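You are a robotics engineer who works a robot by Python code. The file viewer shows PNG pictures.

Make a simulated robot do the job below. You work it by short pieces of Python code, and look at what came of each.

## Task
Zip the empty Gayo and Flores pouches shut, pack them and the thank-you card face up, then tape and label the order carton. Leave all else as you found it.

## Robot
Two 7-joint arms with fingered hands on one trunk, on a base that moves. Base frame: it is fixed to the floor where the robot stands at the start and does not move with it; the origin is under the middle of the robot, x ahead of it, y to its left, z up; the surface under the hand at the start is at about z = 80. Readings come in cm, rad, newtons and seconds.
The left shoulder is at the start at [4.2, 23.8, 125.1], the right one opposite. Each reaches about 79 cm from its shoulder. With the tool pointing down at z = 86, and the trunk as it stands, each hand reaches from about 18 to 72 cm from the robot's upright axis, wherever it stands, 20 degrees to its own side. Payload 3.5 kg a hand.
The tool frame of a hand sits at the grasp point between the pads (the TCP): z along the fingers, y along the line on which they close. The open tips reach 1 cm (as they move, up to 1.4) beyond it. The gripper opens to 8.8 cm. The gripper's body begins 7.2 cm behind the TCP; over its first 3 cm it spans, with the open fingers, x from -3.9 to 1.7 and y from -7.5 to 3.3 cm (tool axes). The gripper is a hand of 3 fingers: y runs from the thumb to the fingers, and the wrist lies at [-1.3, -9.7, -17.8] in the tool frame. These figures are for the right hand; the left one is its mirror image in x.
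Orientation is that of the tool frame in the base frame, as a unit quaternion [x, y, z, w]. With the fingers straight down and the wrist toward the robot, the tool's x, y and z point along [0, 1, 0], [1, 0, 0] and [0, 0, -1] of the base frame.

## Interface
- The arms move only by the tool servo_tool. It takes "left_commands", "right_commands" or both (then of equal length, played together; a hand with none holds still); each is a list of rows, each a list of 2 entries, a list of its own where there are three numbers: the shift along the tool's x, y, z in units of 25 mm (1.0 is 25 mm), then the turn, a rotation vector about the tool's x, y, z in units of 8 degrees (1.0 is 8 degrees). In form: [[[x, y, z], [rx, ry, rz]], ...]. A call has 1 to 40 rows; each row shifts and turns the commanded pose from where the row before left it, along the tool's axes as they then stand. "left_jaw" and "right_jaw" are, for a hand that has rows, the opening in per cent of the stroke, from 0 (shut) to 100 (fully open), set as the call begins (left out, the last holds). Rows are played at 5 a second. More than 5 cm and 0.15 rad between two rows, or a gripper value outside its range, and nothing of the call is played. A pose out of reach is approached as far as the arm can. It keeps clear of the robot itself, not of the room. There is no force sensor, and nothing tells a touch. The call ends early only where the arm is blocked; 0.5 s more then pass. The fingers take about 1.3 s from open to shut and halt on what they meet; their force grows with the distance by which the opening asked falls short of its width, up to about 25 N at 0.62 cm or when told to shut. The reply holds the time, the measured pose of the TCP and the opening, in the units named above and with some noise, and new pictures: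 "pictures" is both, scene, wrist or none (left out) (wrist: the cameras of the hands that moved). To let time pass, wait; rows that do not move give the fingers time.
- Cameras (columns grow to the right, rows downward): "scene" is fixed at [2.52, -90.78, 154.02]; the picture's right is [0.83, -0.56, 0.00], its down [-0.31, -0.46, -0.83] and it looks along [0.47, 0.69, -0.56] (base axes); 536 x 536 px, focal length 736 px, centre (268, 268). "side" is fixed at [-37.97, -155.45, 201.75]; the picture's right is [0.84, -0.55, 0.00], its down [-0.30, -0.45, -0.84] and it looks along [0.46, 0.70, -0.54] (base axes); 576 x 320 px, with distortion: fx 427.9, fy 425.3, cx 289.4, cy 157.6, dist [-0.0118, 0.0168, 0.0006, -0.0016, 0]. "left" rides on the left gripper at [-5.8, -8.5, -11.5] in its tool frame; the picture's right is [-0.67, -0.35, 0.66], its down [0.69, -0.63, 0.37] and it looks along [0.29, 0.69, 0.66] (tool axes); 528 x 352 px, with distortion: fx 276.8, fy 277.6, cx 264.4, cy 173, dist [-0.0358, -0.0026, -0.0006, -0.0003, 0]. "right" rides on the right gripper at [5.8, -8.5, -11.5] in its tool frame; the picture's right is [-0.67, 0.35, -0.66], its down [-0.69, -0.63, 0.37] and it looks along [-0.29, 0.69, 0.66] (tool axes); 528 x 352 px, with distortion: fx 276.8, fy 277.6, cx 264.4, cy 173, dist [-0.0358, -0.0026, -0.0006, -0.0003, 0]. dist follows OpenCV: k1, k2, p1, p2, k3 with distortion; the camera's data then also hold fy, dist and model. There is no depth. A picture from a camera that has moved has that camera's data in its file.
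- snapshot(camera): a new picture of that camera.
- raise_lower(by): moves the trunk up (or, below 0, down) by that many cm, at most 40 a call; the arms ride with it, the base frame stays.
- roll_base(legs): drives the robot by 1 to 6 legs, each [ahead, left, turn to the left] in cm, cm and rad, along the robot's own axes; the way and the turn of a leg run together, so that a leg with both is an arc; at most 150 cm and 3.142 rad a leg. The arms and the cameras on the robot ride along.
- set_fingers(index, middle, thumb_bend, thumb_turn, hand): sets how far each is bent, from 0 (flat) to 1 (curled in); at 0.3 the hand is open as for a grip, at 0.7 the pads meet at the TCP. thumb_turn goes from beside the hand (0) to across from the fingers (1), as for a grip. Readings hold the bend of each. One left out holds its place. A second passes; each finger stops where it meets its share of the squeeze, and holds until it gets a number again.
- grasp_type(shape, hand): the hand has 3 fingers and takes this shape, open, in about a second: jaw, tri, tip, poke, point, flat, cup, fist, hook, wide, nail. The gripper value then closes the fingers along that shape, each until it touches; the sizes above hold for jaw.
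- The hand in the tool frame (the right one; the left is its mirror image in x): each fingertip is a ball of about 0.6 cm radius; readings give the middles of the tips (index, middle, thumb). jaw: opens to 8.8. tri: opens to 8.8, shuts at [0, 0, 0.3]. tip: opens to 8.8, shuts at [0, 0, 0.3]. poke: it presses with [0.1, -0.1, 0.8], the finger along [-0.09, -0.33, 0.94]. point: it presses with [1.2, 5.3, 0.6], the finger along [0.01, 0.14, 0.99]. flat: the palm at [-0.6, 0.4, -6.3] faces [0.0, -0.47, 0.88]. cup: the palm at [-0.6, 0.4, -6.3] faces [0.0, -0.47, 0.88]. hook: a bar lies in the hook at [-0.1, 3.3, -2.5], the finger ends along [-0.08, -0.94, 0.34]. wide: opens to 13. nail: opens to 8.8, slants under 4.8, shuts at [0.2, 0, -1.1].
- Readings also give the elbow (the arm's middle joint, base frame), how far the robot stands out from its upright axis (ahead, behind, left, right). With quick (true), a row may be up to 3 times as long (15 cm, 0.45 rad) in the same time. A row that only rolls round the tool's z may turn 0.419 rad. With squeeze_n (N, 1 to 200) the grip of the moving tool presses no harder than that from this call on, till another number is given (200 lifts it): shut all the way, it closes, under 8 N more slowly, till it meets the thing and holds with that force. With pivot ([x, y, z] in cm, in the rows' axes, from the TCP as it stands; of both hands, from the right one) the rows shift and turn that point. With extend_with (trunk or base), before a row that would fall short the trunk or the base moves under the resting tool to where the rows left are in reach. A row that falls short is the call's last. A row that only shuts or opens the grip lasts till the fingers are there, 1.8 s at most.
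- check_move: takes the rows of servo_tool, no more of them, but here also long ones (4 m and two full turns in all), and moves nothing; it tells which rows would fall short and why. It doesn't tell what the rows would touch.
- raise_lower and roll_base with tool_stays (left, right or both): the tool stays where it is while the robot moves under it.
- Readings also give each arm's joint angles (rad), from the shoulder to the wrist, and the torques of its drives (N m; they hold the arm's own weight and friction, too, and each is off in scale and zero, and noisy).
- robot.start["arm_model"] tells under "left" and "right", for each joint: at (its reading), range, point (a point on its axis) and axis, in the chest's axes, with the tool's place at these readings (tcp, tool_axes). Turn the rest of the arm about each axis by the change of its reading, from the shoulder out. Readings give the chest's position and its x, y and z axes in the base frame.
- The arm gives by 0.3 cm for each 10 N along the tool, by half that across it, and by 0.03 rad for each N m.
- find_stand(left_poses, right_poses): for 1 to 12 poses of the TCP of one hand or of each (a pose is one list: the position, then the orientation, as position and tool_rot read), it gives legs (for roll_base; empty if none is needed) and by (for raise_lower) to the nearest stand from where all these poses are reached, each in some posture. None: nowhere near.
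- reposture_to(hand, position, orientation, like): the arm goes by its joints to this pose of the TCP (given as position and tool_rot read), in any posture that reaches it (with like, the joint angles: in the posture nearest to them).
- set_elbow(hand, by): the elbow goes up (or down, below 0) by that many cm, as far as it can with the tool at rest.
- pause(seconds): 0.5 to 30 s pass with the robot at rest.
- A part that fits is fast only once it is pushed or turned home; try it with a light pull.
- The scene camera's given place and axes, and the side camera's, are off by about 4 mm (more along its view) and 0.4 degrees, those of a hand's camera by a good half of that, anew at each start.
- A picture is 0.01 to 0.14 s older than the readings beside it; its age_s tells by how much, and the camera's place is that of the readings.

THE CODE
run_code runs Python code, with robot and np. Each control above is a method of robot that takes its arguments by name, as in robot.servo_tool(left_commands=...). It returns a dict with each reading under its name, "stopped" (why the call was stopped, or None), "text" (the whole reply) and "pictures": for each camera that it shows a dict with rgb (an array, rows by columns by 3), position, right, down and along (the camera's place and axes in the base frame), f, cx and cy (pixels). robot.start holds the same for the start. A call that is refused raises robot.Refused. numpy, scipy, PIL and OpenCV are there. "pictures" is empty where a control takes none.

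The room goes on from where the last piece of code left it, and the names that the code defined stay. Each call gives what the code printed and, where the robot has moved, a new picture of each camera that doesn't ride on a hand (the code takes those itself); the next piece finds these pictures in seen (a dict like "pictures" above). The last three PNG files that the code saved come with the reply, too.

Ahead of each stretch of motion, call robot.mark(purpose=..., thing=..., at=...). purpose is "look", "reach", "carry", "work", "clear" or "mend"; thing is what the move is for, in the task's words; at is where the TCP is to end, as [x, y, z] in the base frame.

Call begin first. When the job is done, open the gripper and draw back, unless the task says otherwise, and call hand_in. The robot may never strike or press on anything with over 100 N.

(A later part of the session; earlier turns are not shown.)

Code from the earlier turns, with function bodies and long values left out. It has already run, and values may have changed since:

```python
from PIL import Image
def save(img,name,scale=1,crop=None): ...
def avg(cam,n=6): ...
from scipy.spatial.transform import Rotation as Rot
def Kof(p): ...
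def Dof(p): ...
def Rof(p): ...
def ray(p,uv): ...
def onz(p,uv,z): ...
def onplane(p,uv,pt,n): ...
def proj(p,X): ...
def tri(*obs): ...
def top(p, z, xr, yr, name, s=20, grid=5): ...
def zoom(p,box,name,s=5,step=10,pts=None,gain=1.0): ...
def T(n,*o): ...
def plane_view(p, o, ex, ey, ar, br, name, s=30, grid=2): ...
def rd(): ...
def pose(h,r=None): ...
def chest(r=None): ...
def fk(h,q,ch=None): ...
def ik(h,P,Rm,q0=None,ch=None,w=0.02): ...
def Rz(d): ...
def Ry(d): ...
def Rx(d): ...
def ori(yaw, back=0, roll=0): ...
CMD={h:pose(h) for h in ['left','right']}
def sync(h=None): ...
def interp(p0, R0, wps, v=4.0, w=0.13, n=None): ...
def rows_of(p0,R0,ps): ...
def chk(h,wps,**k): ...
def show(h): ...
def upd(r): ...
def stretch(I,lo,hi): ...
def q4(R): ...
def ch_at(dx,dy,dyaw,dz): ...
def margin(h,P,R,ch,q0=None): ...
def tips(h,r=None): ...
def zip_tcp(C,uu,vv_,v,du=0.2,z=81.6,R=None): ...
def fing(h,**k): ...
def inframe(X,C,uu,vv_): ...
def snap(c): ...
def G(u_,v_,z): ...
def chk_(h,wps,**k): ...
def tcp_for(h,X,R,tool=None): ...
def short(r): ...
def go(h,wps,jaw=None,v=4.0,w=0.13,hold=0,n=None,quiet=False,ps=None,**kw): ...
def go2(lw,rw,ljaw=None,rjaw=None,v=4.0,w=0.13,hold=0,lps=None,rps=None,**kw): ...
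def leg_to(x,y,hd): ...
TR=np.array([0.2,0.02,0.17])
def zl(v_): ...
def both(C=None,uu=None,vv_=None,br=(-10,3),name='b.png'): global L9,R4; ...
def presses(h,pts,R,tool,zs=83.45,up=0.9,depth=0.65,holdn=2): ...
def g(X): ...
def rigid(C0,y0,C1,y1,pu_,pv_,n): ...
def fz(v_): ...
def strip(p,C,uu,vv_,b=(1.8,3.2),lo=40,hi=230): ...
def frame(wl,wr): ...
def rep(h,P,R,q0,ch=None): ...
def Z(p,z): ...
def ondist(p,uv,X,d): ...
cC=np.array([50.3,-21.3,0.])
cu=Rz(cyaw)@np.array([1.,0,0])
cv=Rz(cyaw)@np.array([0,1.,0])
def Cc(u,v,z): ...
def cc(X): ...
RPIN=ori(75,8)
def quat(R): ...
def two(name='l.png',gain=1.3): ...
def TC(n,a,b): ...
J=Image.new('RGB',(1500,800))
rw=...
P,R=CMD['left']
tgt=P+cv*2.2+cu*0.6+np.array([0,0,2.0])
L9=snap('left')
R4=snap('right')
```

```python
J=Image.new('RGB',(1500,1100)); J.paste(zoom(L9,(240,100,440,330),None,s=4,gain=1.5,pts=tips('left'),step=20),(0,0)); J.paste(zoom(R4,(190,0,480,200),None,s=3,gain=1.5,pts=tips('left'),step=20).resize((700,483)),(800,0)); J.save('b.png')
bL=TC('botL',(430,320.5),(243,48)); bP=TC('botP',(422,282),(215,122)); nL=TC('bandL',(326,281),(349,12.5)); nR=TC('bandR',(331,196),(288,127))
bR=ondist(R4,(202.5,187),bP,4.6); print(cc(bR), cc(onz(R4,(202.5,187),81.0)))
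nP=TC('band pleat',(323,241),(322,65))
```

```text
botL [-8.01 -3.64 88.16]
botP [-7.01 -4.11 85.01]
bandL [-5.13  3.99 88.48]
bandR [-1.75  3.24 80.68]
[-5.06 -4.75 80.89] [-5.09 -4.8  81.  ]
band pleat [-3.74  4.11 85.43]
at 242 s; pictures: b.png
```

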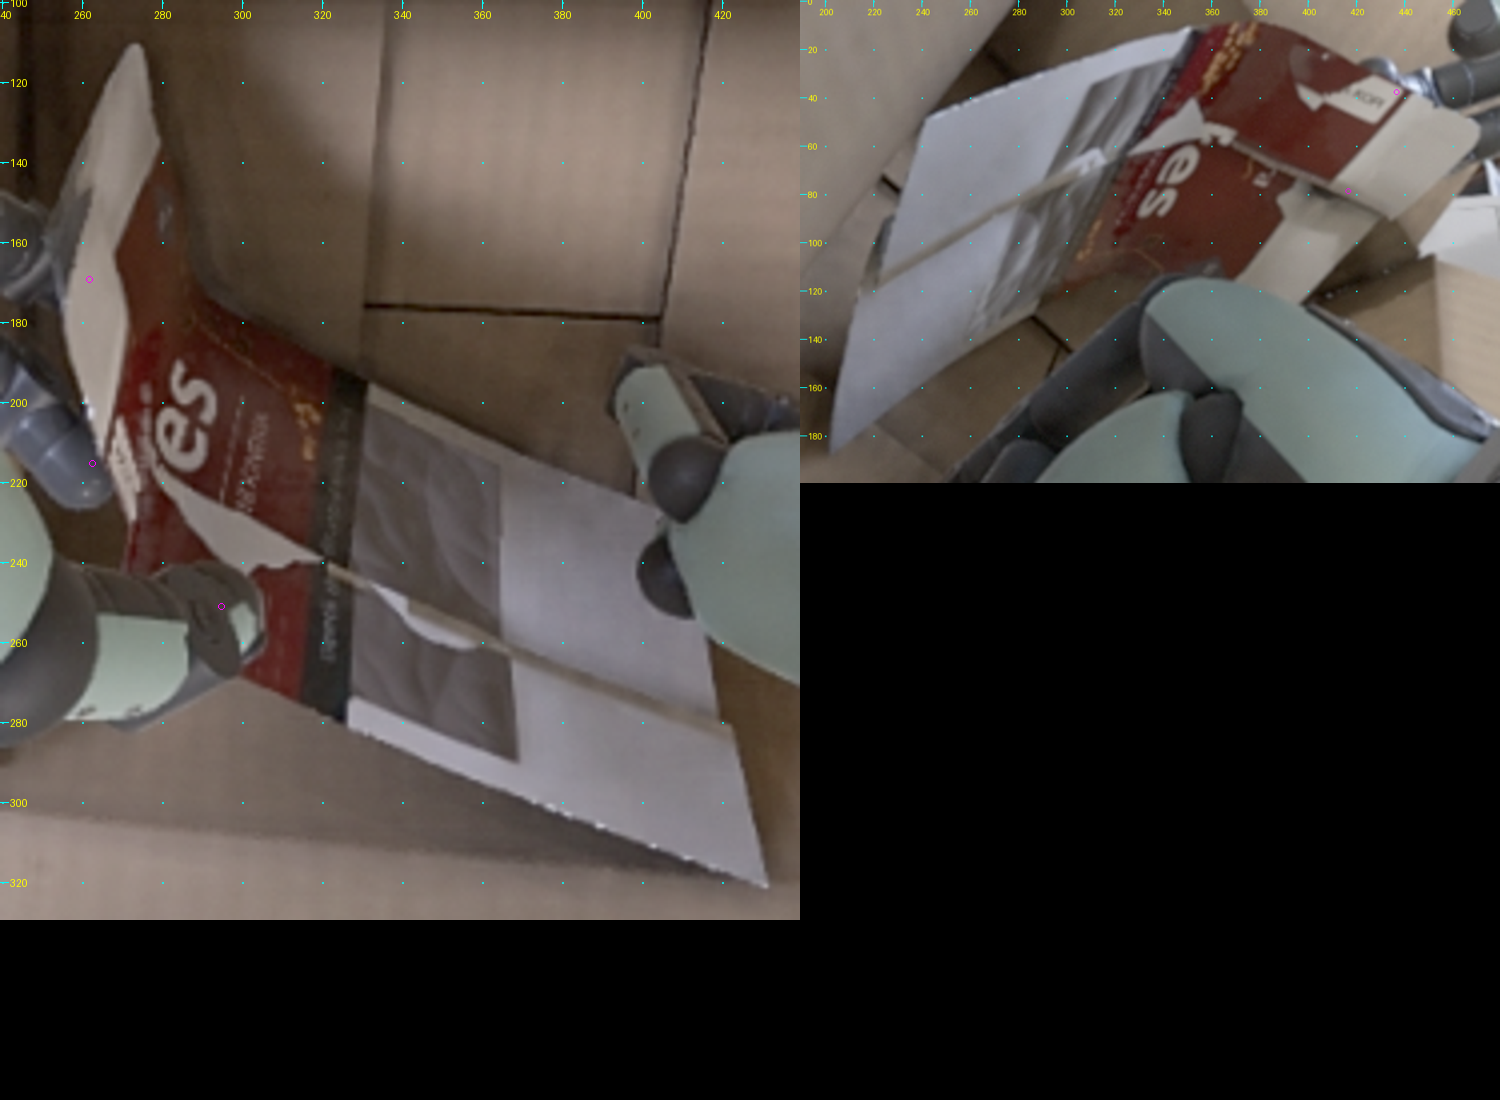

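```python
def TC(n,a,b):
    X,e=tri((L9,a),(R4,b)); print(n,np.round(cc(X),2),e); return X
tl=TC('label TL',(266,205),(441,35)); ko=TC('kopi end',(272,229),(403,33)); es=TC('s',(291,196),(335,83)); pl=TC('pleat top',(262,147),(434,90)); tlc=TC('top left corner',(256,168),(471,53))
tp=tips('left')[0]
print('topR',cc(ondist(L9,(273,110),tp,5.0)), 'label TR',cc(ondist(L9,(279,134),tp,5.0)))
w_=nL-nR; w_/=np.linalg.norm(w_); t_=tl-ko; t_=t_-w_*(t_@w_); t_/=np.linalg.norm(t_); print('w',cc(w_+cC),'t',cc(t_+cC))
t2=(nL+nR-bL-bR); t2=t2-w_*(t2@w_); t2/=np.linalg.norm(t2); print('t2',cc(t2+cC),np.degrees(np.arccos(t_@t2)))
P,R=pose('left')
A=np.stack([w_,t_,np.cross(w_,t_)],1)
for up,roll in [(20,0),(40,0),(40,15),(55,15)]:
    tt=cv*np.cos(np.radians(up))+np.array([0,0,np.sin(np.radians(up))]); ww=Rot.from_rotvec(cv*np.radians(roll)).apply(-cu); ww=ww-tt*(ww@tt); ww/=np.linalg.norm(ww)
    B=np.stack([ww,tt,np.cross(ww,tt)],1); Rn=B@A.T@R; Pn=Cc(0,6.5,85)-Rn@np.array(rd()['left_fingertips'][0])
    qq,t=rep('left',Pn,Rn,rd()['left_joint angles'])
    print(up,roll,'ang',np.degrees(Rot.from_matrix(B@A.T).magnitude()).round(),'TCP',cc(Pn).round(1),'z',cc(Rn[:,2]+cC).round(2),'y',cc(Rn[:,1]+cC).round(2),'thumb',cc(Pn+Rn@[0,-1.9,.2]).round(1),'cam',cc(Pn+Rn@[-5.8,-8.5,-11.5]).round(1),'wrist',cc(Pn+Rn@[1.3,-9.7,-17.8]).round(1),'\n   ',t)
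```

```text
label TL [ 0.74  8.24 90.24] [0.37 0.37]
kopi end [-1.2   7.83 88.87] [0.05 0.05]
s [-1.03  6.92 83.57] [0.26 0.26]
pleat top [ 4.08  8.65 88.21] [0.05 0.05]
top left corner [ 3.18  8.75 91.02] [0.39 0.39]
topR [ 6.16  8.38 84.31] label TR [ 4.22  7.98 83.08]
w [-0.4   0.09  0.91] t [0.91 0.16 0.38]
t2 [0.35 0.94 0.06] 61.07974127577517
20 0 ang 86.0 TCP [-4.   5.4 86.4] z [ 0.4  -0.91  0.13] y [ 0.84  0.31 -0.44] thumb [-5.5  4.6 87.3] cam [-13.7  14.9  93.8] wrist [-19.8  18.1  87.3] 
    e 0.0 q [-0.22 -0.12 -0.6   1.81  0.52 -0.29  1.39] marg 0.28 elbow [ 9. 15. 89.] wrist [33. -1. 87.]
40 0 ang 76.0 TCP [-4.  5. 86.] z [ 0.4  -0.9  -0.19] y [ 0.84  0.44 -0.31] thumb [-5.5  4.  86.5] cam [-13.7  11.3  96.2] wrist [-19.8  16.7  91.1] 
    e 0.0 q [ 0.31  0.32 -1.11  1.93 -0.36 -0.97  2.98] marg 0.02 elbow [25. 25. 90.] wrist [33. -2. 91.]
40 15 ang 72.0 TCP [-3.6  4.5 86.6] z [ 0.48 -0.84 -0.26] y [ 0.72  0.54 -0.43] thumb [-4.8  3.3 87.3] cam [-12.3   9.6  98.2] wrist [-19.8  14.1  94.2] 
    e 0.0 q [ 0.29  0.2  -1.06  1.96 -0.16 -1.24  2.98] marg 0.02 elbow [24. 22. 89.] wrist [33. -5. 94.]
55 15 ang 68.0 TCP [-3.7  4.3 85.9] z [ 0.46 -0.76 -0.45] y [ 0.75  0.61 -0.25] thumb [-5.   3.  86.3] cam [-12.7   6.6  98.2] wrist [-19.8  12.3  95.3] 
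    e 0.0 q [ 0.44  0.21 -1.17  1.94 -0.04 -1.53  2.98] marg 0.02 elbow [28. 21. 90.] wrist [32. -7. 95.]
at 242 s; pictures: none, as the robot has not moved
```

```python
P,R=CMD['left']; ti=np.array(rd()['left_fingertips'][0])
def rolled(a,X,yaw=0):
    Rn=Rz(yaw)@Rot.from_rotvec(-cv*np.radians(a)).as_matrix()@R; return X-Rn@ti,Rn
print(cc(Rot.from_rotvec(-cv*np.radians(45)).apply(w_)+cC))
for a,yaw in [(35,0),(45,0),(45,10),(55,0)]:
    qq=rd()['left_joint angles']
    for s in [.25,.5,.75,1]:
        Pn,Rn=rolled(a*s,Cc(2.3,8.7-2.7*s,87.5),yaw*s); qq,t=rep('left',Pn,Rn,qq)
    print(a,yaw,'TCP',cc(Pn).round(1),'thumb',cc(Pn+Rn@[0,-1.9,.2]).round(1),'mid',cc(Pn+Rn@[.87,1.36,.3]).round(1),'cam',cc(Pn+Rn@[-5.8,-8.5,-11.5]).round(1),'wrist',cc(Pn+Rn@[1.3,-9.7,-17.8]).round(1),'\n   ',t)
    print(chk_('left',[(Pn,Rn)]))
```

```text
[-0.93  0.09  0.37]
35 0 TCP [-1.4  4.6 89.4] thumb [-2.9  3.6 90. ] mid [-0.9  5.6 88.2] cam [ -3.6   3.6 104.7] wrist [ -8.5  11.5 107.1] 
    e 0.0 q [ 1.3   0.4  -1.37  1.87  1.25 -1.64  2.98] marg 0.02 elbow [ 47.  20. 109.] wrist [ 43.  -9. 107.]
every row is in reach
45 0 TCP [-1.6  4.6 88.8] thumb [-3.2  3.6 89.1] mid [-0.9  5.6 87.7] cam [ -6.5   3.6 103.4] wrist [-11.7  11.5 105. ] 
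    e 0.0 q [ 1.09  0.35 -1.29  1.94  0.99 -1.82  2.98] marg 0.02 elbow [ 44.  20. 103.] wrist [ 40.  -8. 105.]
every row is in reach
45 10 TCP [-1.3  3.9 88.8] thumb [-2.7  2.6 89.1] mid [-0.8  5.  87.7] cam [ -6.    2.1 103.4] wrist [-12.5   9.  105. ] 
    e 0.0 q [ 0.83  0.14 -1.07  1.88  0.88 -2.14  2.98] marg 0.02 elbow [38. 17. 96.] wrist [ 39. -11. 105.]
every row is in reach
55 0 TCP [-1.8  4.6 88. ] thumb [-3.4  3.6 88.1] mid [-0.9  5.6 87.1] cam [ -9.1   3.6 101.6] wrist [-14.5  11.5 102.3] 
    e 0.0 q [ 0.99  0.32 -1.32  1.97  0.72 -1.86  2.98] marg 0.02 elbow [ 42.  20. 101.] wrist [ 37.  -8. 102.]
every row is in reach
at 242 s; pictures: scene, side
```

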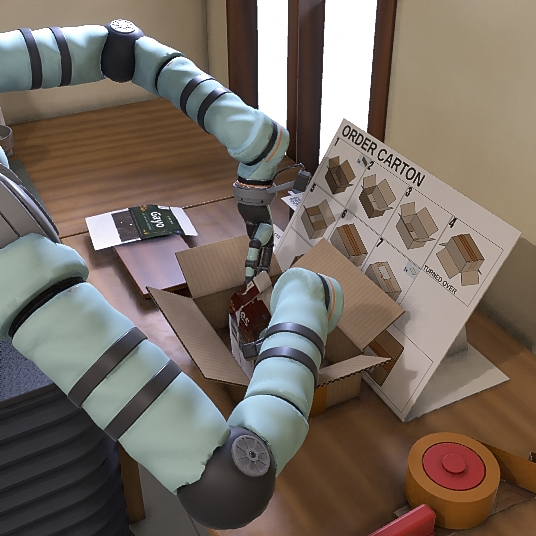

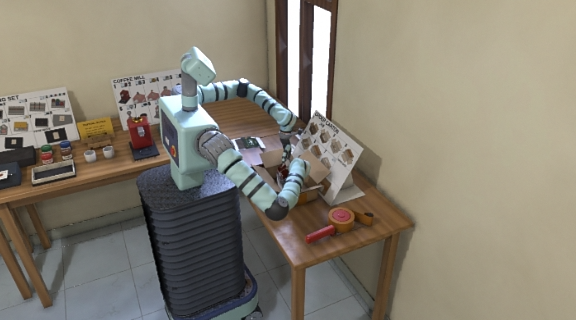

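```python
lps=[CMD['left']]+[rolled(43*s,Cc(2.5,8.7-2.4*s,87.7-0.5*s)) for s in np.linspace(0,1,8)[1:]]
rps=interp(*CMD['right'],[(tcp_for('right',Cc(-1,-6,89),RPIN,TR),RPIN,2.7)])
robot.mark(purpose='mend',thing='Flores pouch (lay it flat in the carton)',at=lps[-1][0].tolist())
r=go2(None,None,lps=lps,rps=rps)
L9=snap('left'); R4=snap('right'); two()
```

```text
left t 243.8 pos [ 49.56 -16.31  88.51] err [-0.01 -0.02 -0.08] rot err deg [ 0.3   0.43 -0.32] w 4.76 bend [0.36, 0.64, 0.57, 1.0] tips [[-0.48, 4.33, 0.42], [0.88, 1.33, 0.31], [-0.01, -1.9, 0.19]] 
  q [1.169, 0.38, -1.333, 1.932, 1.061, -1.759, 3.005] tq [10.25, 2.18, 4.92, 2.79, -0.45, 0.02, 0.07] elbow [45.11, 20.29, 105.52] stopped None
right t 243.8 pos [ 48.8  -27.18  89.3 ] err [ 0.1  -0.02  0.13] rot err deg [-0.1   0.    0.02] w 0.01 bend [0.71, 0.93, 1.0, 1.0] tips [[0.18, 0.12, 0.25], [-0.73, -0.27, -3.89], [0.49, -0.3, -3.48]] 
  q [0.6, 1.058, -0.583, 2.039, 1.847, -1.501, -0.089] tq [8.1, 3.95, 6.71, 2.78, 0.19, 0.15, 0.05] elbow [26.49, -53.02, 105.93] stopped None
at 244 s; pictures: scene, side, l.png
```

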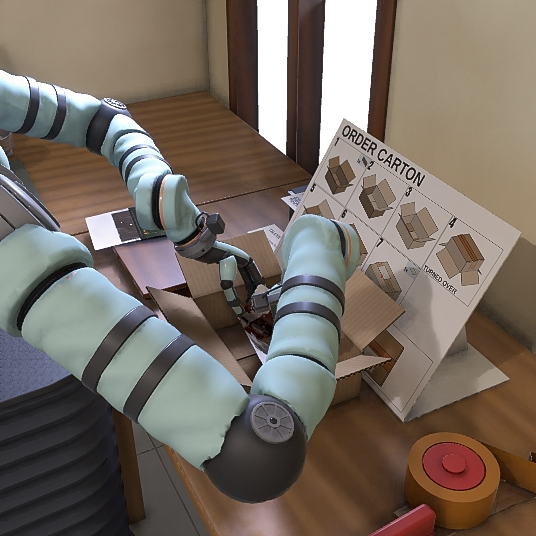

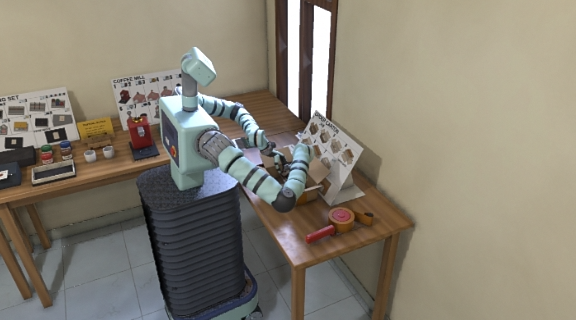

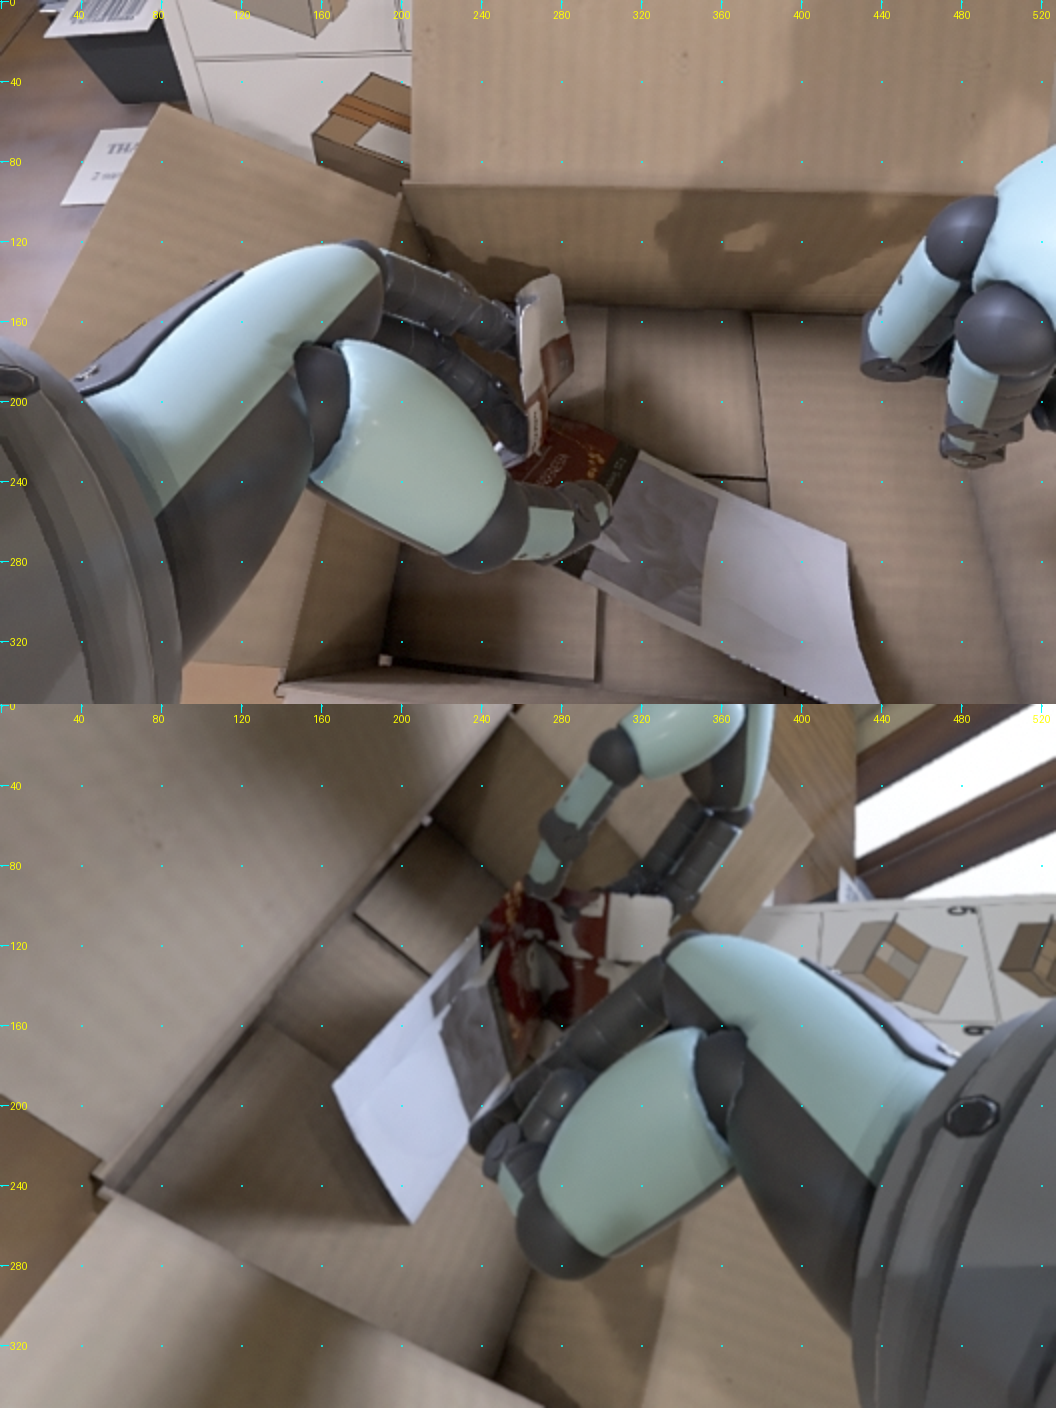

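```python
TC('botR',(422,271),(205,259)); TC('win BR',(357,249),(234,208)); TC('win BL',(349,311),(214,145))
X=onz(L9,(358,280),81.5); print(cc(X))
rw=[(tcp_for('right',Z(X,85.0),RPIN,TR),RPIN,2.5),(tcp_for('right',Z(X,82),RPIN,TR),RPIN,1.5),(tcp_for('right',Z(X,80.85),RPIN,TR),RPIN,0.6)]
print(chk_('right',rw))
```

```text
botR [-0.5  -6.46 81.08] [1.55 1.55]
win BR [ 0.43 -1.49 80.72] [1.05 1.05]
win BL [-4.48  0.08 84.23] [0.74 0.74]
[-3.03 -0.98 81.5 ]
every row is in reach
at 247 s; pictures: scene, side
```

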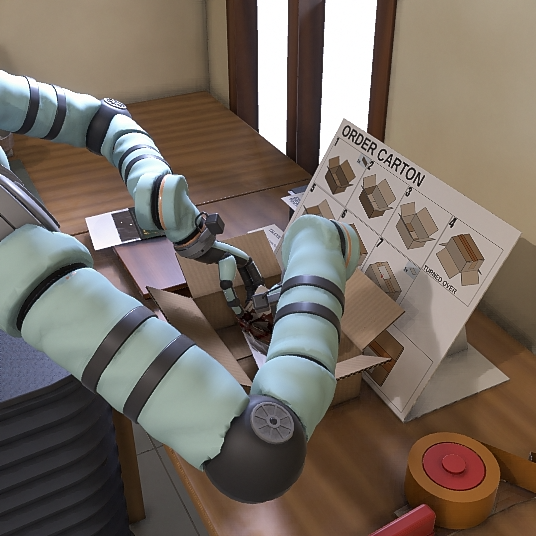

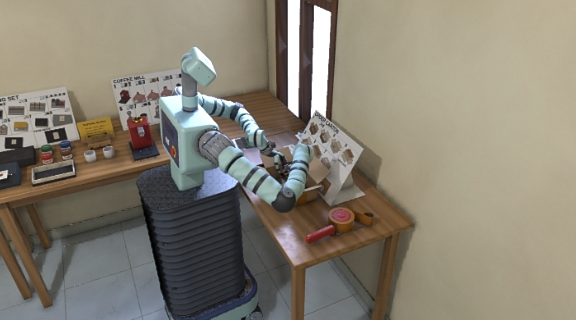

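```python
L9=snap('left'); R4=snap('right'); two()
```

```text
at 249 s; pictures: l.png
```

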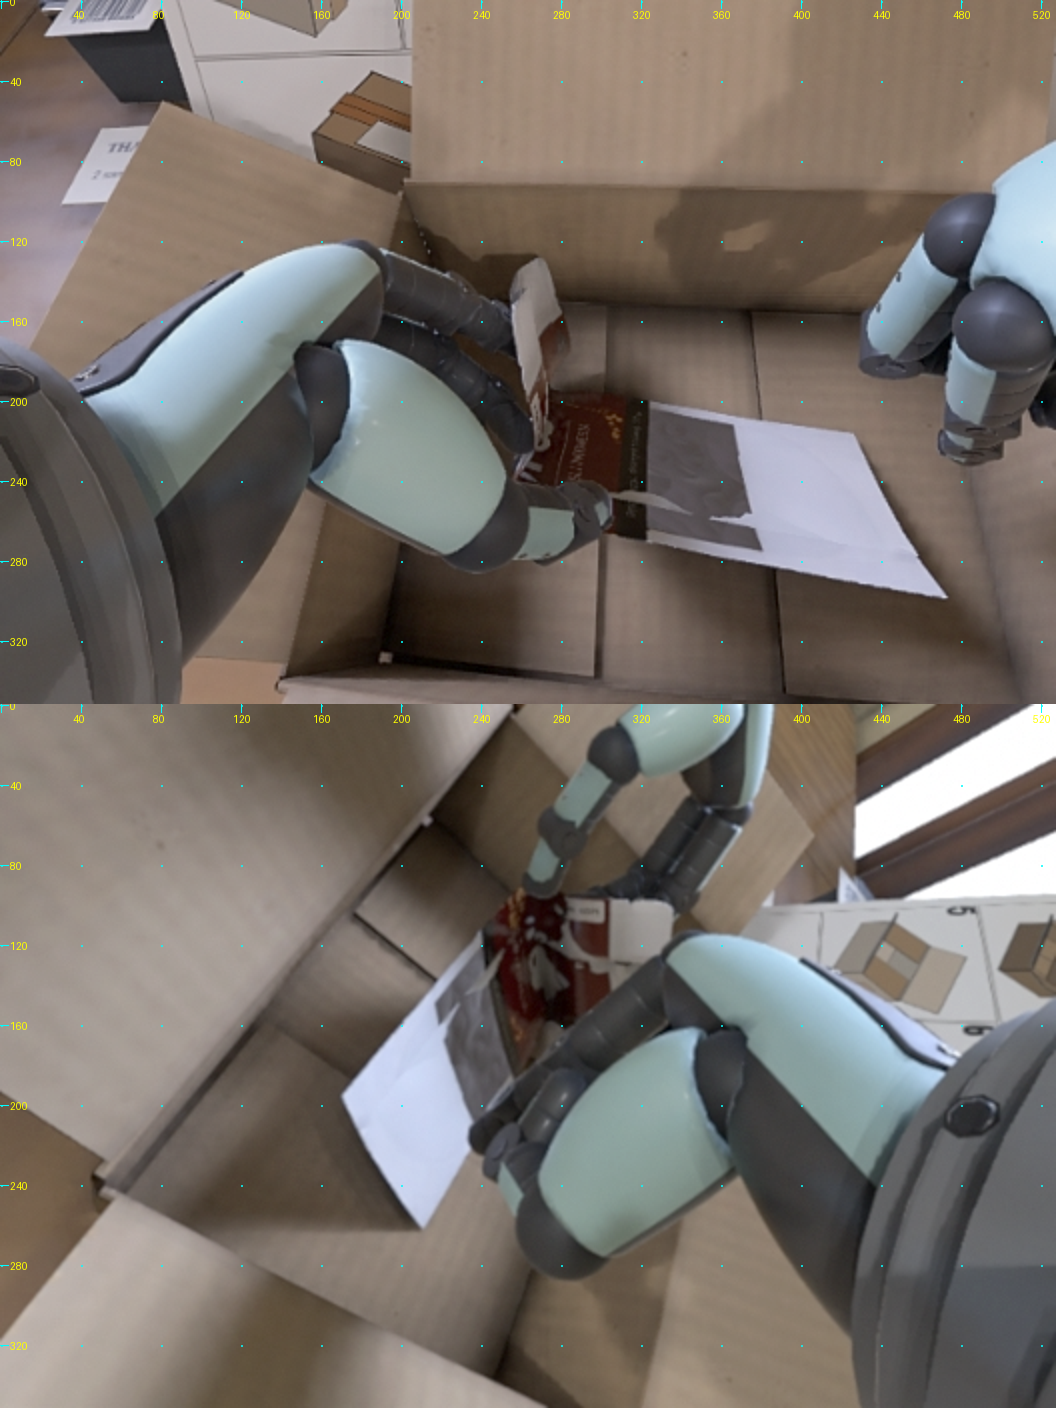

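```python
a=TC('botR',(425.5,216),(210,261)); b=TC('botL',(472,298),(170,196)); c=TC('win BR',(366.5,211.5),(235,208)); d=TC('win BL',(380,274),(216,146))
X=(a*0.6+b*0.4)*0.55+(c*0.6+d*0.4)*0.45; print(cc(X))
rw=[(tcp_for('right',Z(X,85.5),RPIN,TR),RPIN,2.5),(tcp_for('right',Z(X,82),RPIN,TR),RPIN,1.5),(tcp_for('right',Z(X,80.95),RPIN,TR),RPIN,0.6)]
if cc(X)[1]<-3.6 and abs(cc(X)[0])<4:
    robot.mark(purpose='mend',thing='Flores pouch (pin it on the carton floor)',at=rw[-1][0].tolist())
    r=go('right',rw); print(cc(tips('right')[0]))
    L9=snap('left'); R4=snap('right'); two()
```

```text
botR [ 1.94 -6.76 80.92] [0.32 0.32]
botL [-4.47 -6.16 86.22] [0.25 0.25]
win BR [ 1.73 -1.92 81.46] [0.41 0.41]
win BL [-3.63 -1.28 86.09] [0.35 0.35]
[-0.53 -4.33 83.16]
right t 251.1 pos [ 49.57 -25.49  81.57] err [0.18 0.08 0.45] rot err deg [ 0.02 -0.02 -0.09] w 0.01 bend [0.72, 0.93, 1.0, 1.0] tips [[0.17, -0.23, 0.22], [-0.73, -0.27, -3.89], [0.49, -0.3, -3.48]] 
  q [0.518, 0.883, -0.641, 1.885, 1.646, -1.426, -0.218] tq [5.25, 3.91, 2.69, 1.57, -0.41, -0.59, -0.01] elbow [25.85, -49.84, 100.57] stopped None
[-0.36 -4.48 81.38]
at 251 s; pictures: scene, side, l.png
```

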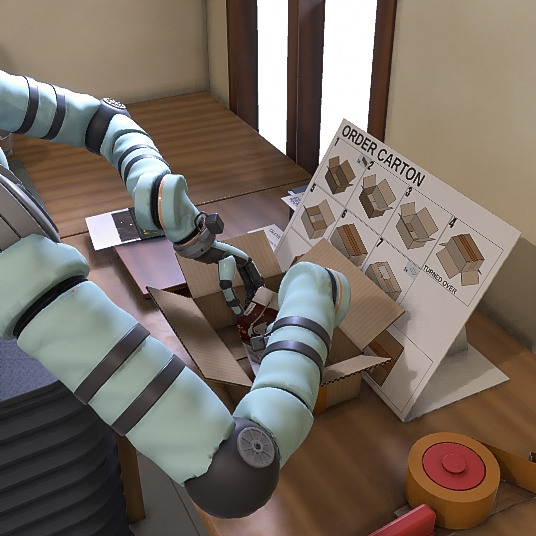

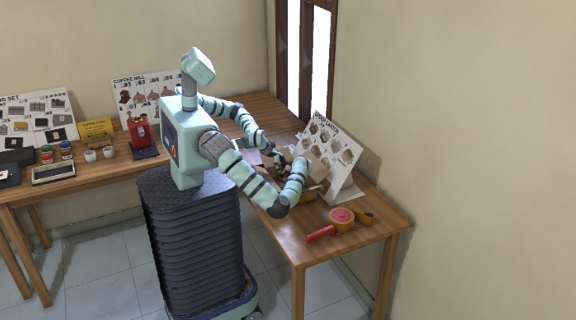

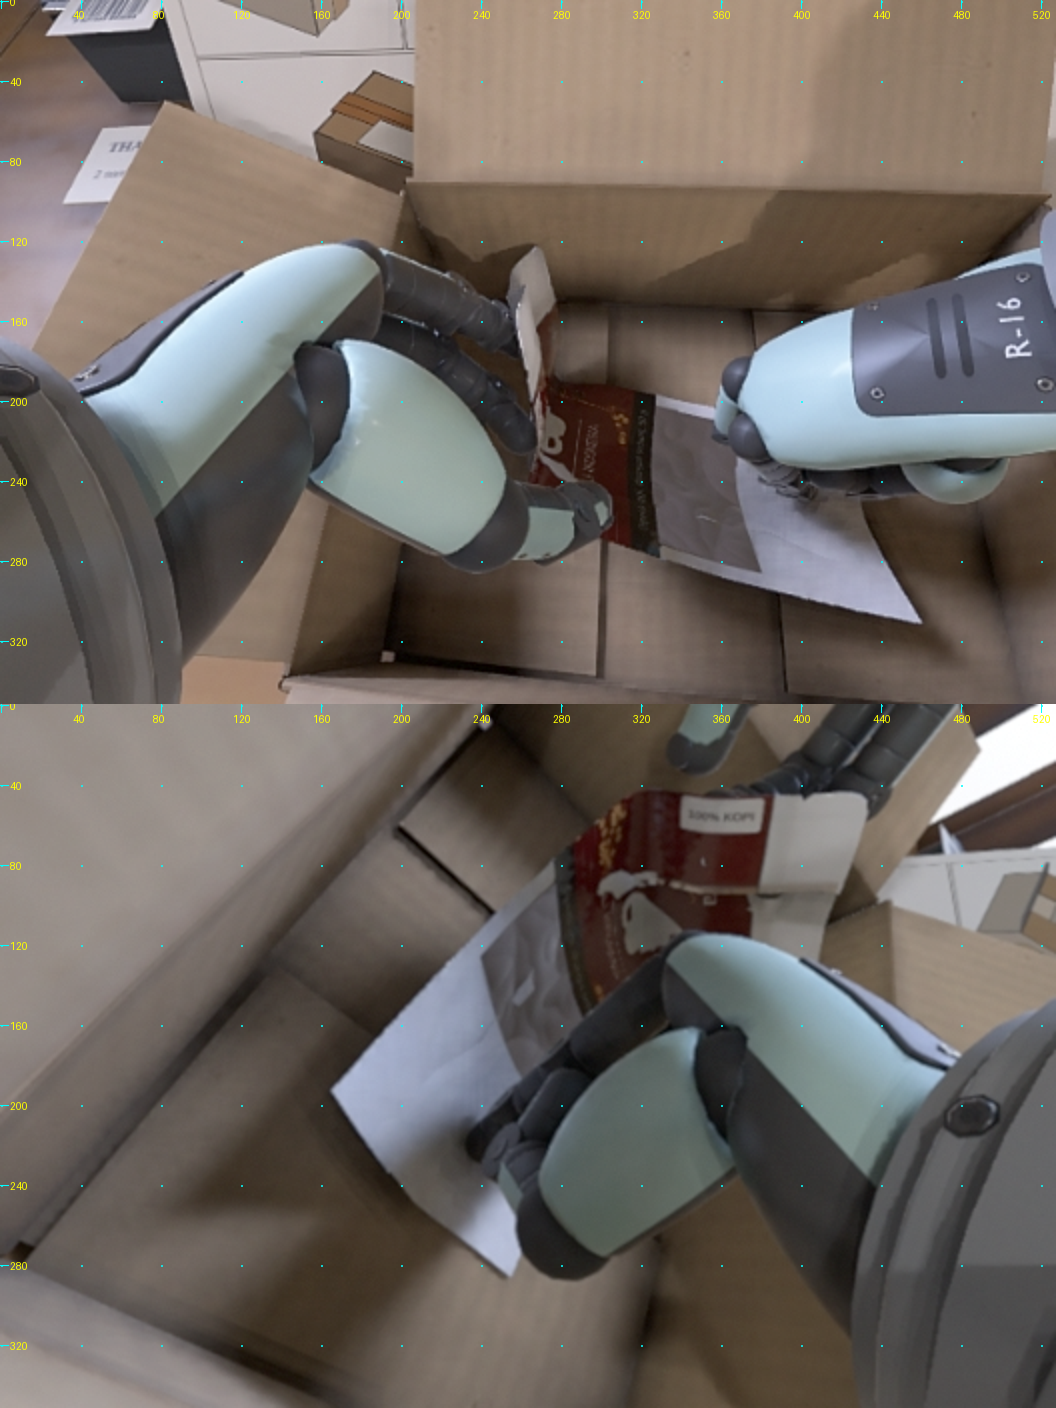

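```python
P,R=CMD['left']; tgt=P+cv*3.0+np.array([0,0,4.2])
robot.mark(purpose='mend',thing='Flores pouch (draw the left index out)',at=tgt.tolist())
r=go('left',[(tgt,R,0.9)],hold=1)
L9=snap('left'); R4=snap('right'); two(); print(cc(tips('left'))); show('right')
```

```text
left t 253.3 pos [ 49.88 -13.44  92.62] err [-0.09 -0.12 -0.17] rot err deg [ 0.21  0.49 -0.34] w 4.73 bend [0.36, 0.63, 0.57, 1.0] tips [[-0.48, 4.33, 0.42], [0.87, 1.38, 0.31], [-0.01, -1.9, 0.19]] 
  q [1.037, 0.417, -1.098, 2.061, 1.171, -1.991, 2.929] tq [10.55, 1.65, 4.31, 2.56, -0.45, -0.03, 0.03] elbow [43.27, 22.73, 102.73] stopped None
[[ 2.42  9.15 91.2 ]
 [-0.79  8.76 91.51]
 [-3.04  6.74 93.05]]
right t 253.3 pos [ 49.6  -25.52  81.67] err [0.21 0.05 0.55] rot err deg [-0.1  -0.01 -0.09] w 0.01 bend [0.71, 0.93, 1.0, 1.0] tips [[0.17, -0.08, 0.18], [-0.73, -0.27, -3.89], [0.49, -0.3, -3.48]] 
  q [0.52, 0.887, -0.641, 1.888, 1.648, -1.428, -0.215] tq [5.11, 3.27, 2.75, 1.64, -0.66, -0.33, -0.07] elbow [25.85, -50.0, 100.85] stopped None
at 253 s; pictures: scene, side, l.png
```

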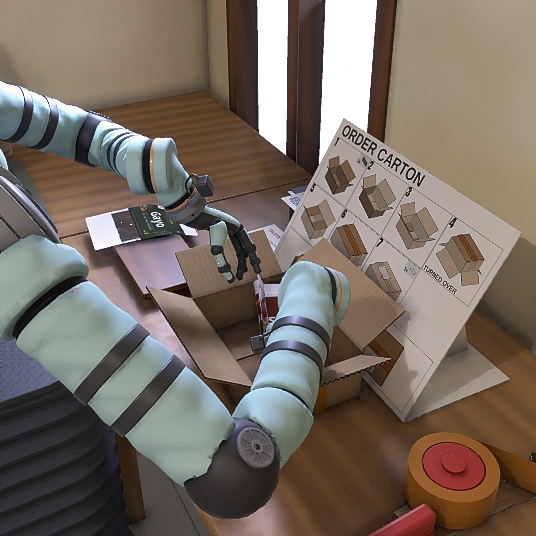

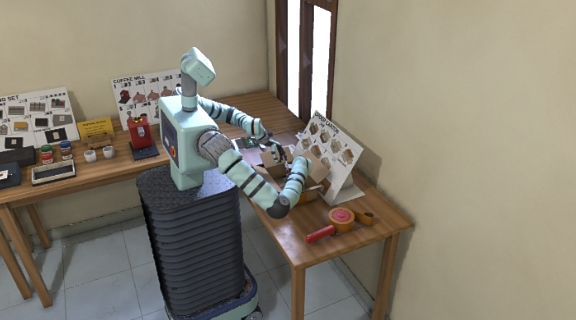

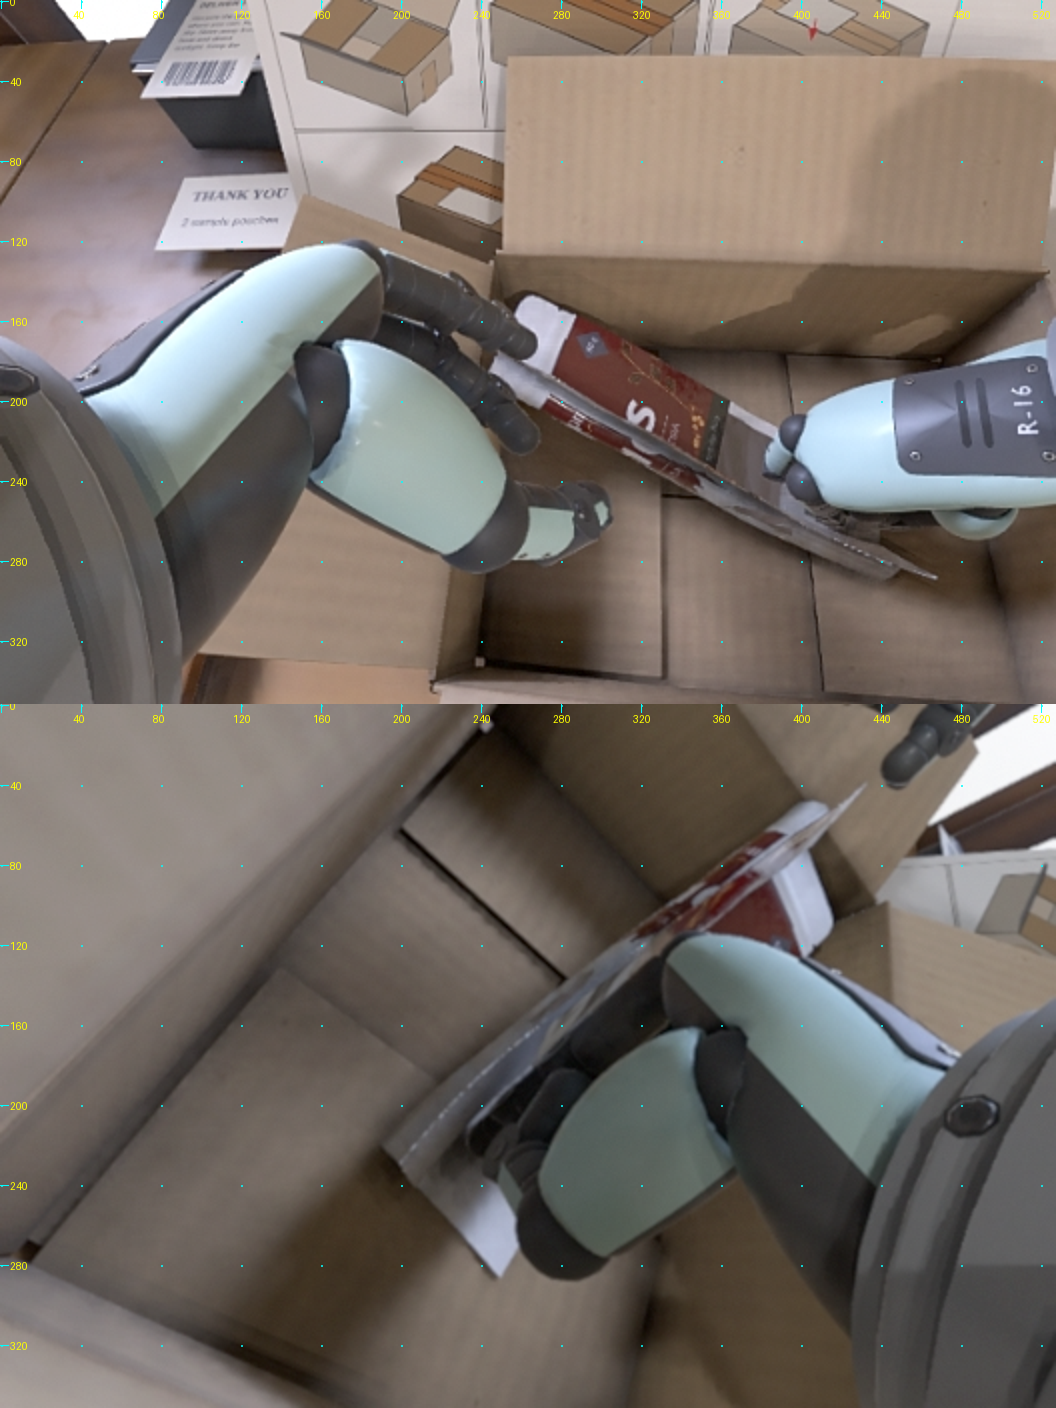

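```python
P,R=CMD['right']; tgt=P+np.array([0,0,6.0])
robot.mark(purpose='clear',thing='Flores pouch',at=tgt.tolist())
r=go('right',[(P+[0,0,1.2],R,0.6),(tgt,R,1.6)],hold=2)
L9=snap('left'); R4=snap('right'); two()
```

```text
right t 255.6 pos [ 49.44 -25.69  87.28] err [ 0.05 -0.12  0.16] rot err deg [-0.1   0.    0.02] w 0.01 bend [0.71, 0.93, 1.0, 1.0] tips [[0.24, -0.05, 0.22], [-0.73, -0.27, -3.89], [0.49, -0.3, -3.48]] 
  q [0.607, 0.983, -0.625, 1.995, 1.772, -1.491, -0.089] tq [8.22, 3.63, 6.55, 2.64, 0.3, 0.13, 0.07] elbow [27.0, -51.54, 104.02] stopped None
at 256 s; pictures: scene, side, l.png
```

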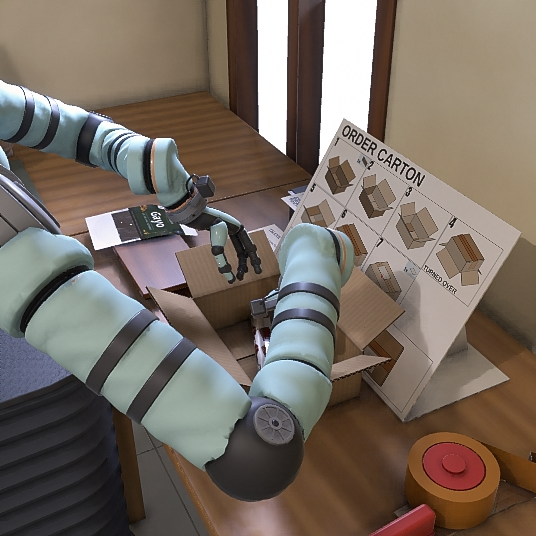

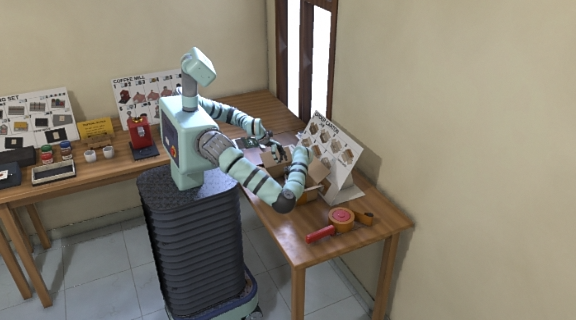

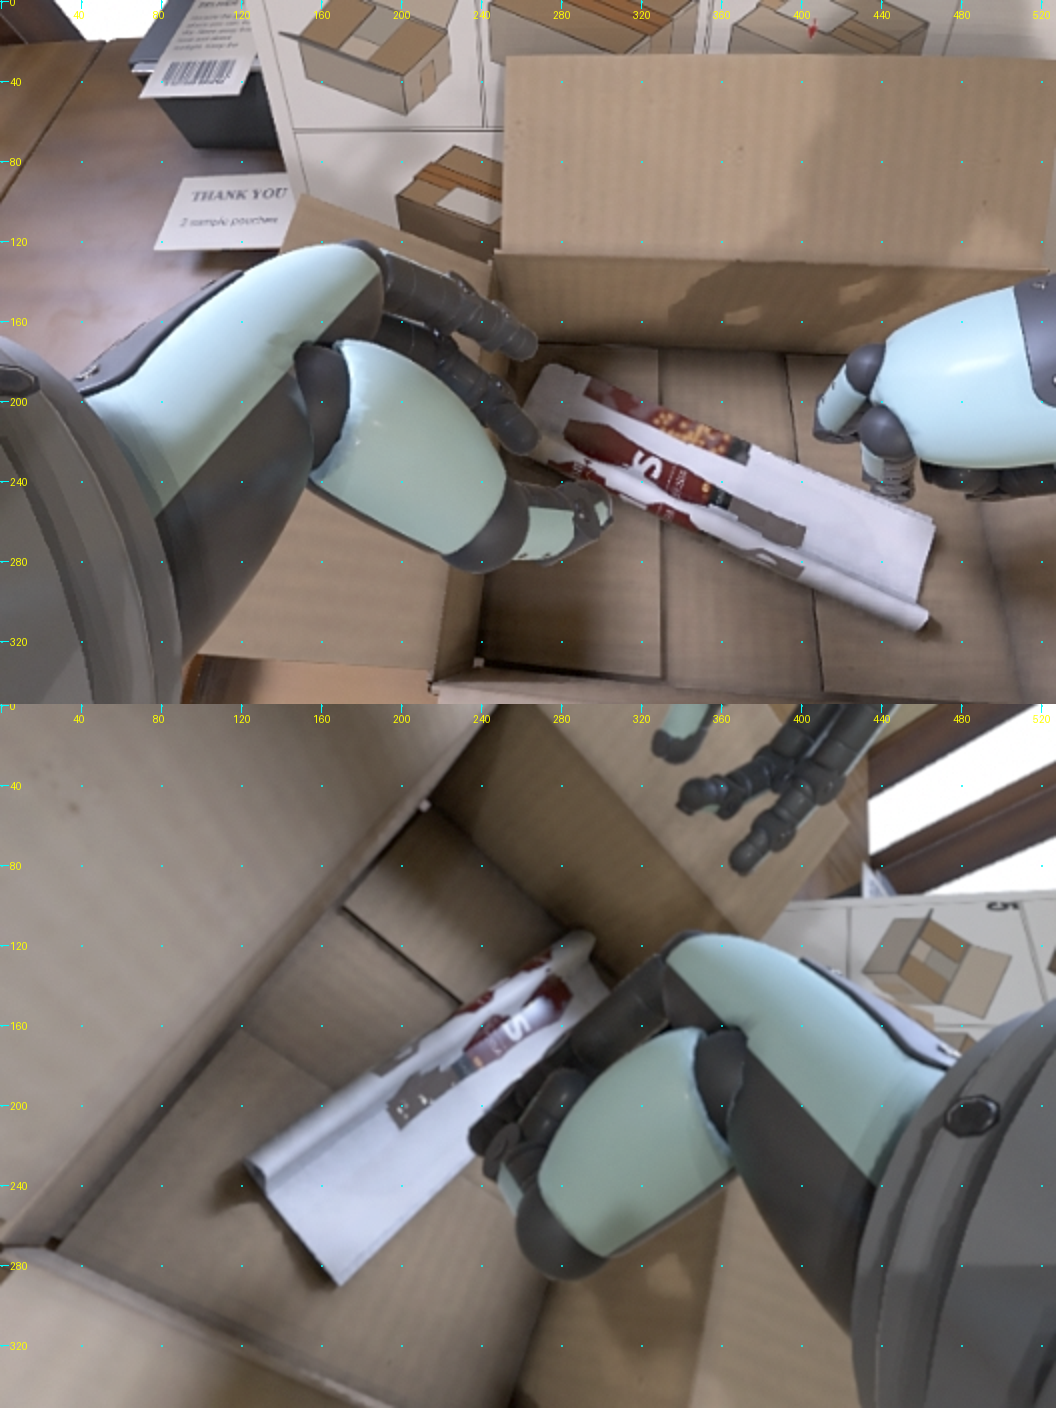

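```python
L9=avg('left',2); R4=avg('right',2)
J=Image.new('RGB',(1250,1700)); J.paste(zoom(L9,(240,160,490,330),None,s=5,gain=1.2,step=20),(0,0)); J.paste(zoom(R4,(100,100,350,300),None,s=5,gain=1.2,step=20).crop((0,0,1250,1000)).resize((1062,850)),(0,850)); J.save('b.png')
```

```text
at 256 s; pictures: b.png
```

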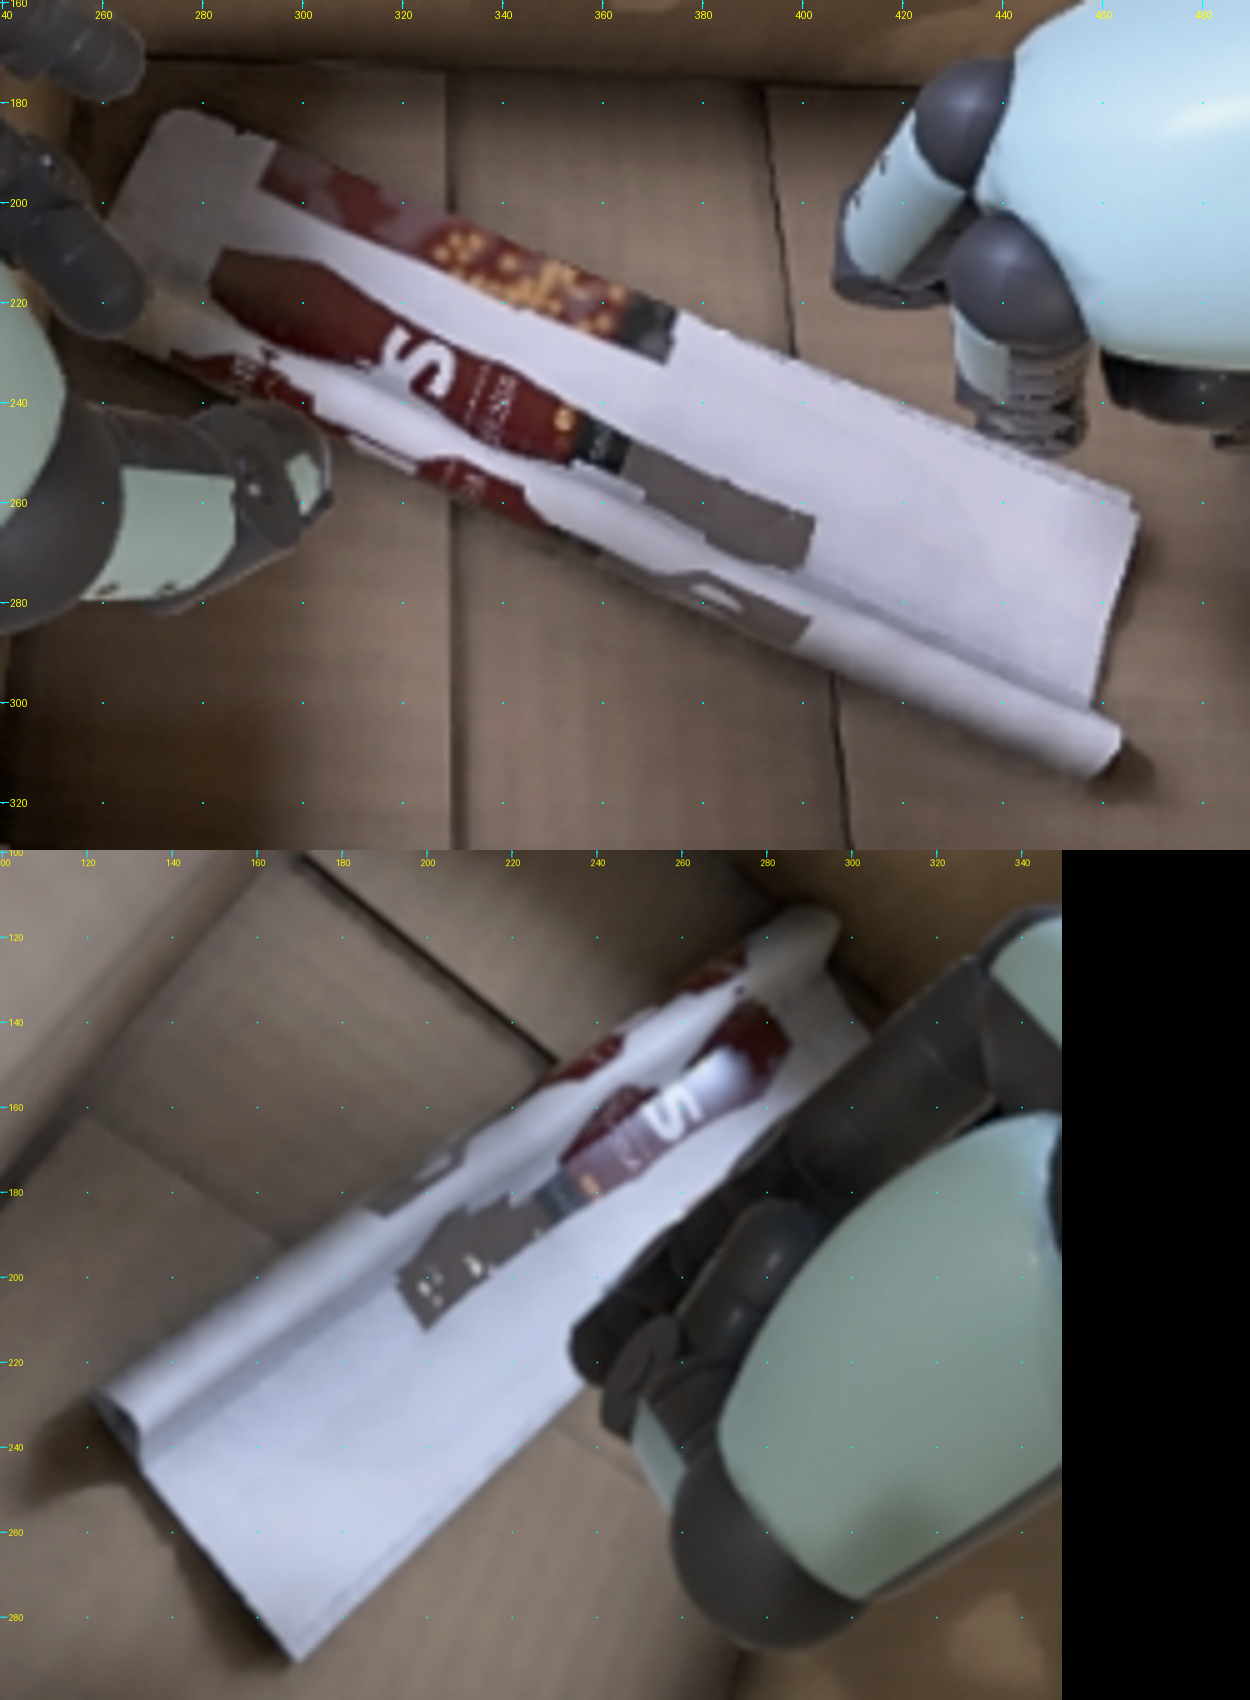

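```python
F={}
for n,a,b in [('corner',(467,263),(169.7,286.5)),('base',(457.5,301),(133,245)),('tube top end',(463.5,306.5),(126,229)),('tube tip end',(459,314),(121.5,228)),('win1',(402.5,263),(199.5,212.5)),('win2',(399.5,274),(192.5,200)),('tube win',(401.5,283.5),(190,186)),('tube win2',(398,288.5),(185.5,183)),('s',(324,232.5),(257,161)),('bean',(352,243.5),(238,178.5)),('lab top',(281.5,216),(279,136))]:
    F[n]=TC(n,a,b)
for uv in [(275,181),(294,189),(375,222),(466,259)]: print(uv,cc(onz(L9,uv,80.95)))
print('floor feats'); 
for n,a,b in [('gap corner',(329,247),(170,103))]: pass
J=Image.new('RGB',(1500,750)); J.paste(zoom(L9,(425,270,485,330),None,s=12,gain=1.2,step=10),(0,0)); J.paste(zoom(R4,(105,205,165,265),None,s=12,gain=1.2,step=10),(750,0)); J.save('b.png')
Vw=Image.new('RGB',(1500,1000)); Vw.paste(plane_view(L9,Cc(0,0,80.9),-cv,cu,(-12.5,12.5),(-9,9),None,s=30,grid=2),(0,0)); Vw.paste(plane_view(R4,Cc(0,0,80.9),-cv,cu,(-12.5,12.5),(-9,9),None,s=30,grid=2),(750,0)); Vw.crop((0,0,1500,540)).save('v.png')
```

```text
corner [-0.58 -8.47 81.37] [0.06 0.06]
base [-3.76 -7.34 80.9 ] [0.1 0.1]
tube top end [-4.52 -7.01 82.23] [0.37 0.37]
tube tip end [-4.89 -6.95 81.53] [0.18 0.18]
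win1 [-0.96 -3.11 80.74] [0.17 0.17]
win2 [-1.95 -2.69 80.92] [0.16 0.16]
tube win [-2.87 -2.4  81.99] [0.16 0.16]
tube win2 [-3.21 -2.22 81.59] [0.12 0.12]
s [ 1.32  3.94 80.81] [0.18 0.18]
bean [ 0.51  1.31 80.67] [0.16 0.16]
lab top [ 2.46  8.14 80.83] [0.37 0.37]
(275, 181) [ 6.59  9.04 80.95]
(294, 189) [ 5.8   7.   80.95]
(375, 222) [ 2.83 -0.91 80.95]
(466, 259) [-0.09 -8.72 80.95]
floor feats
at 256 s; pictures: b.png, v.png
```

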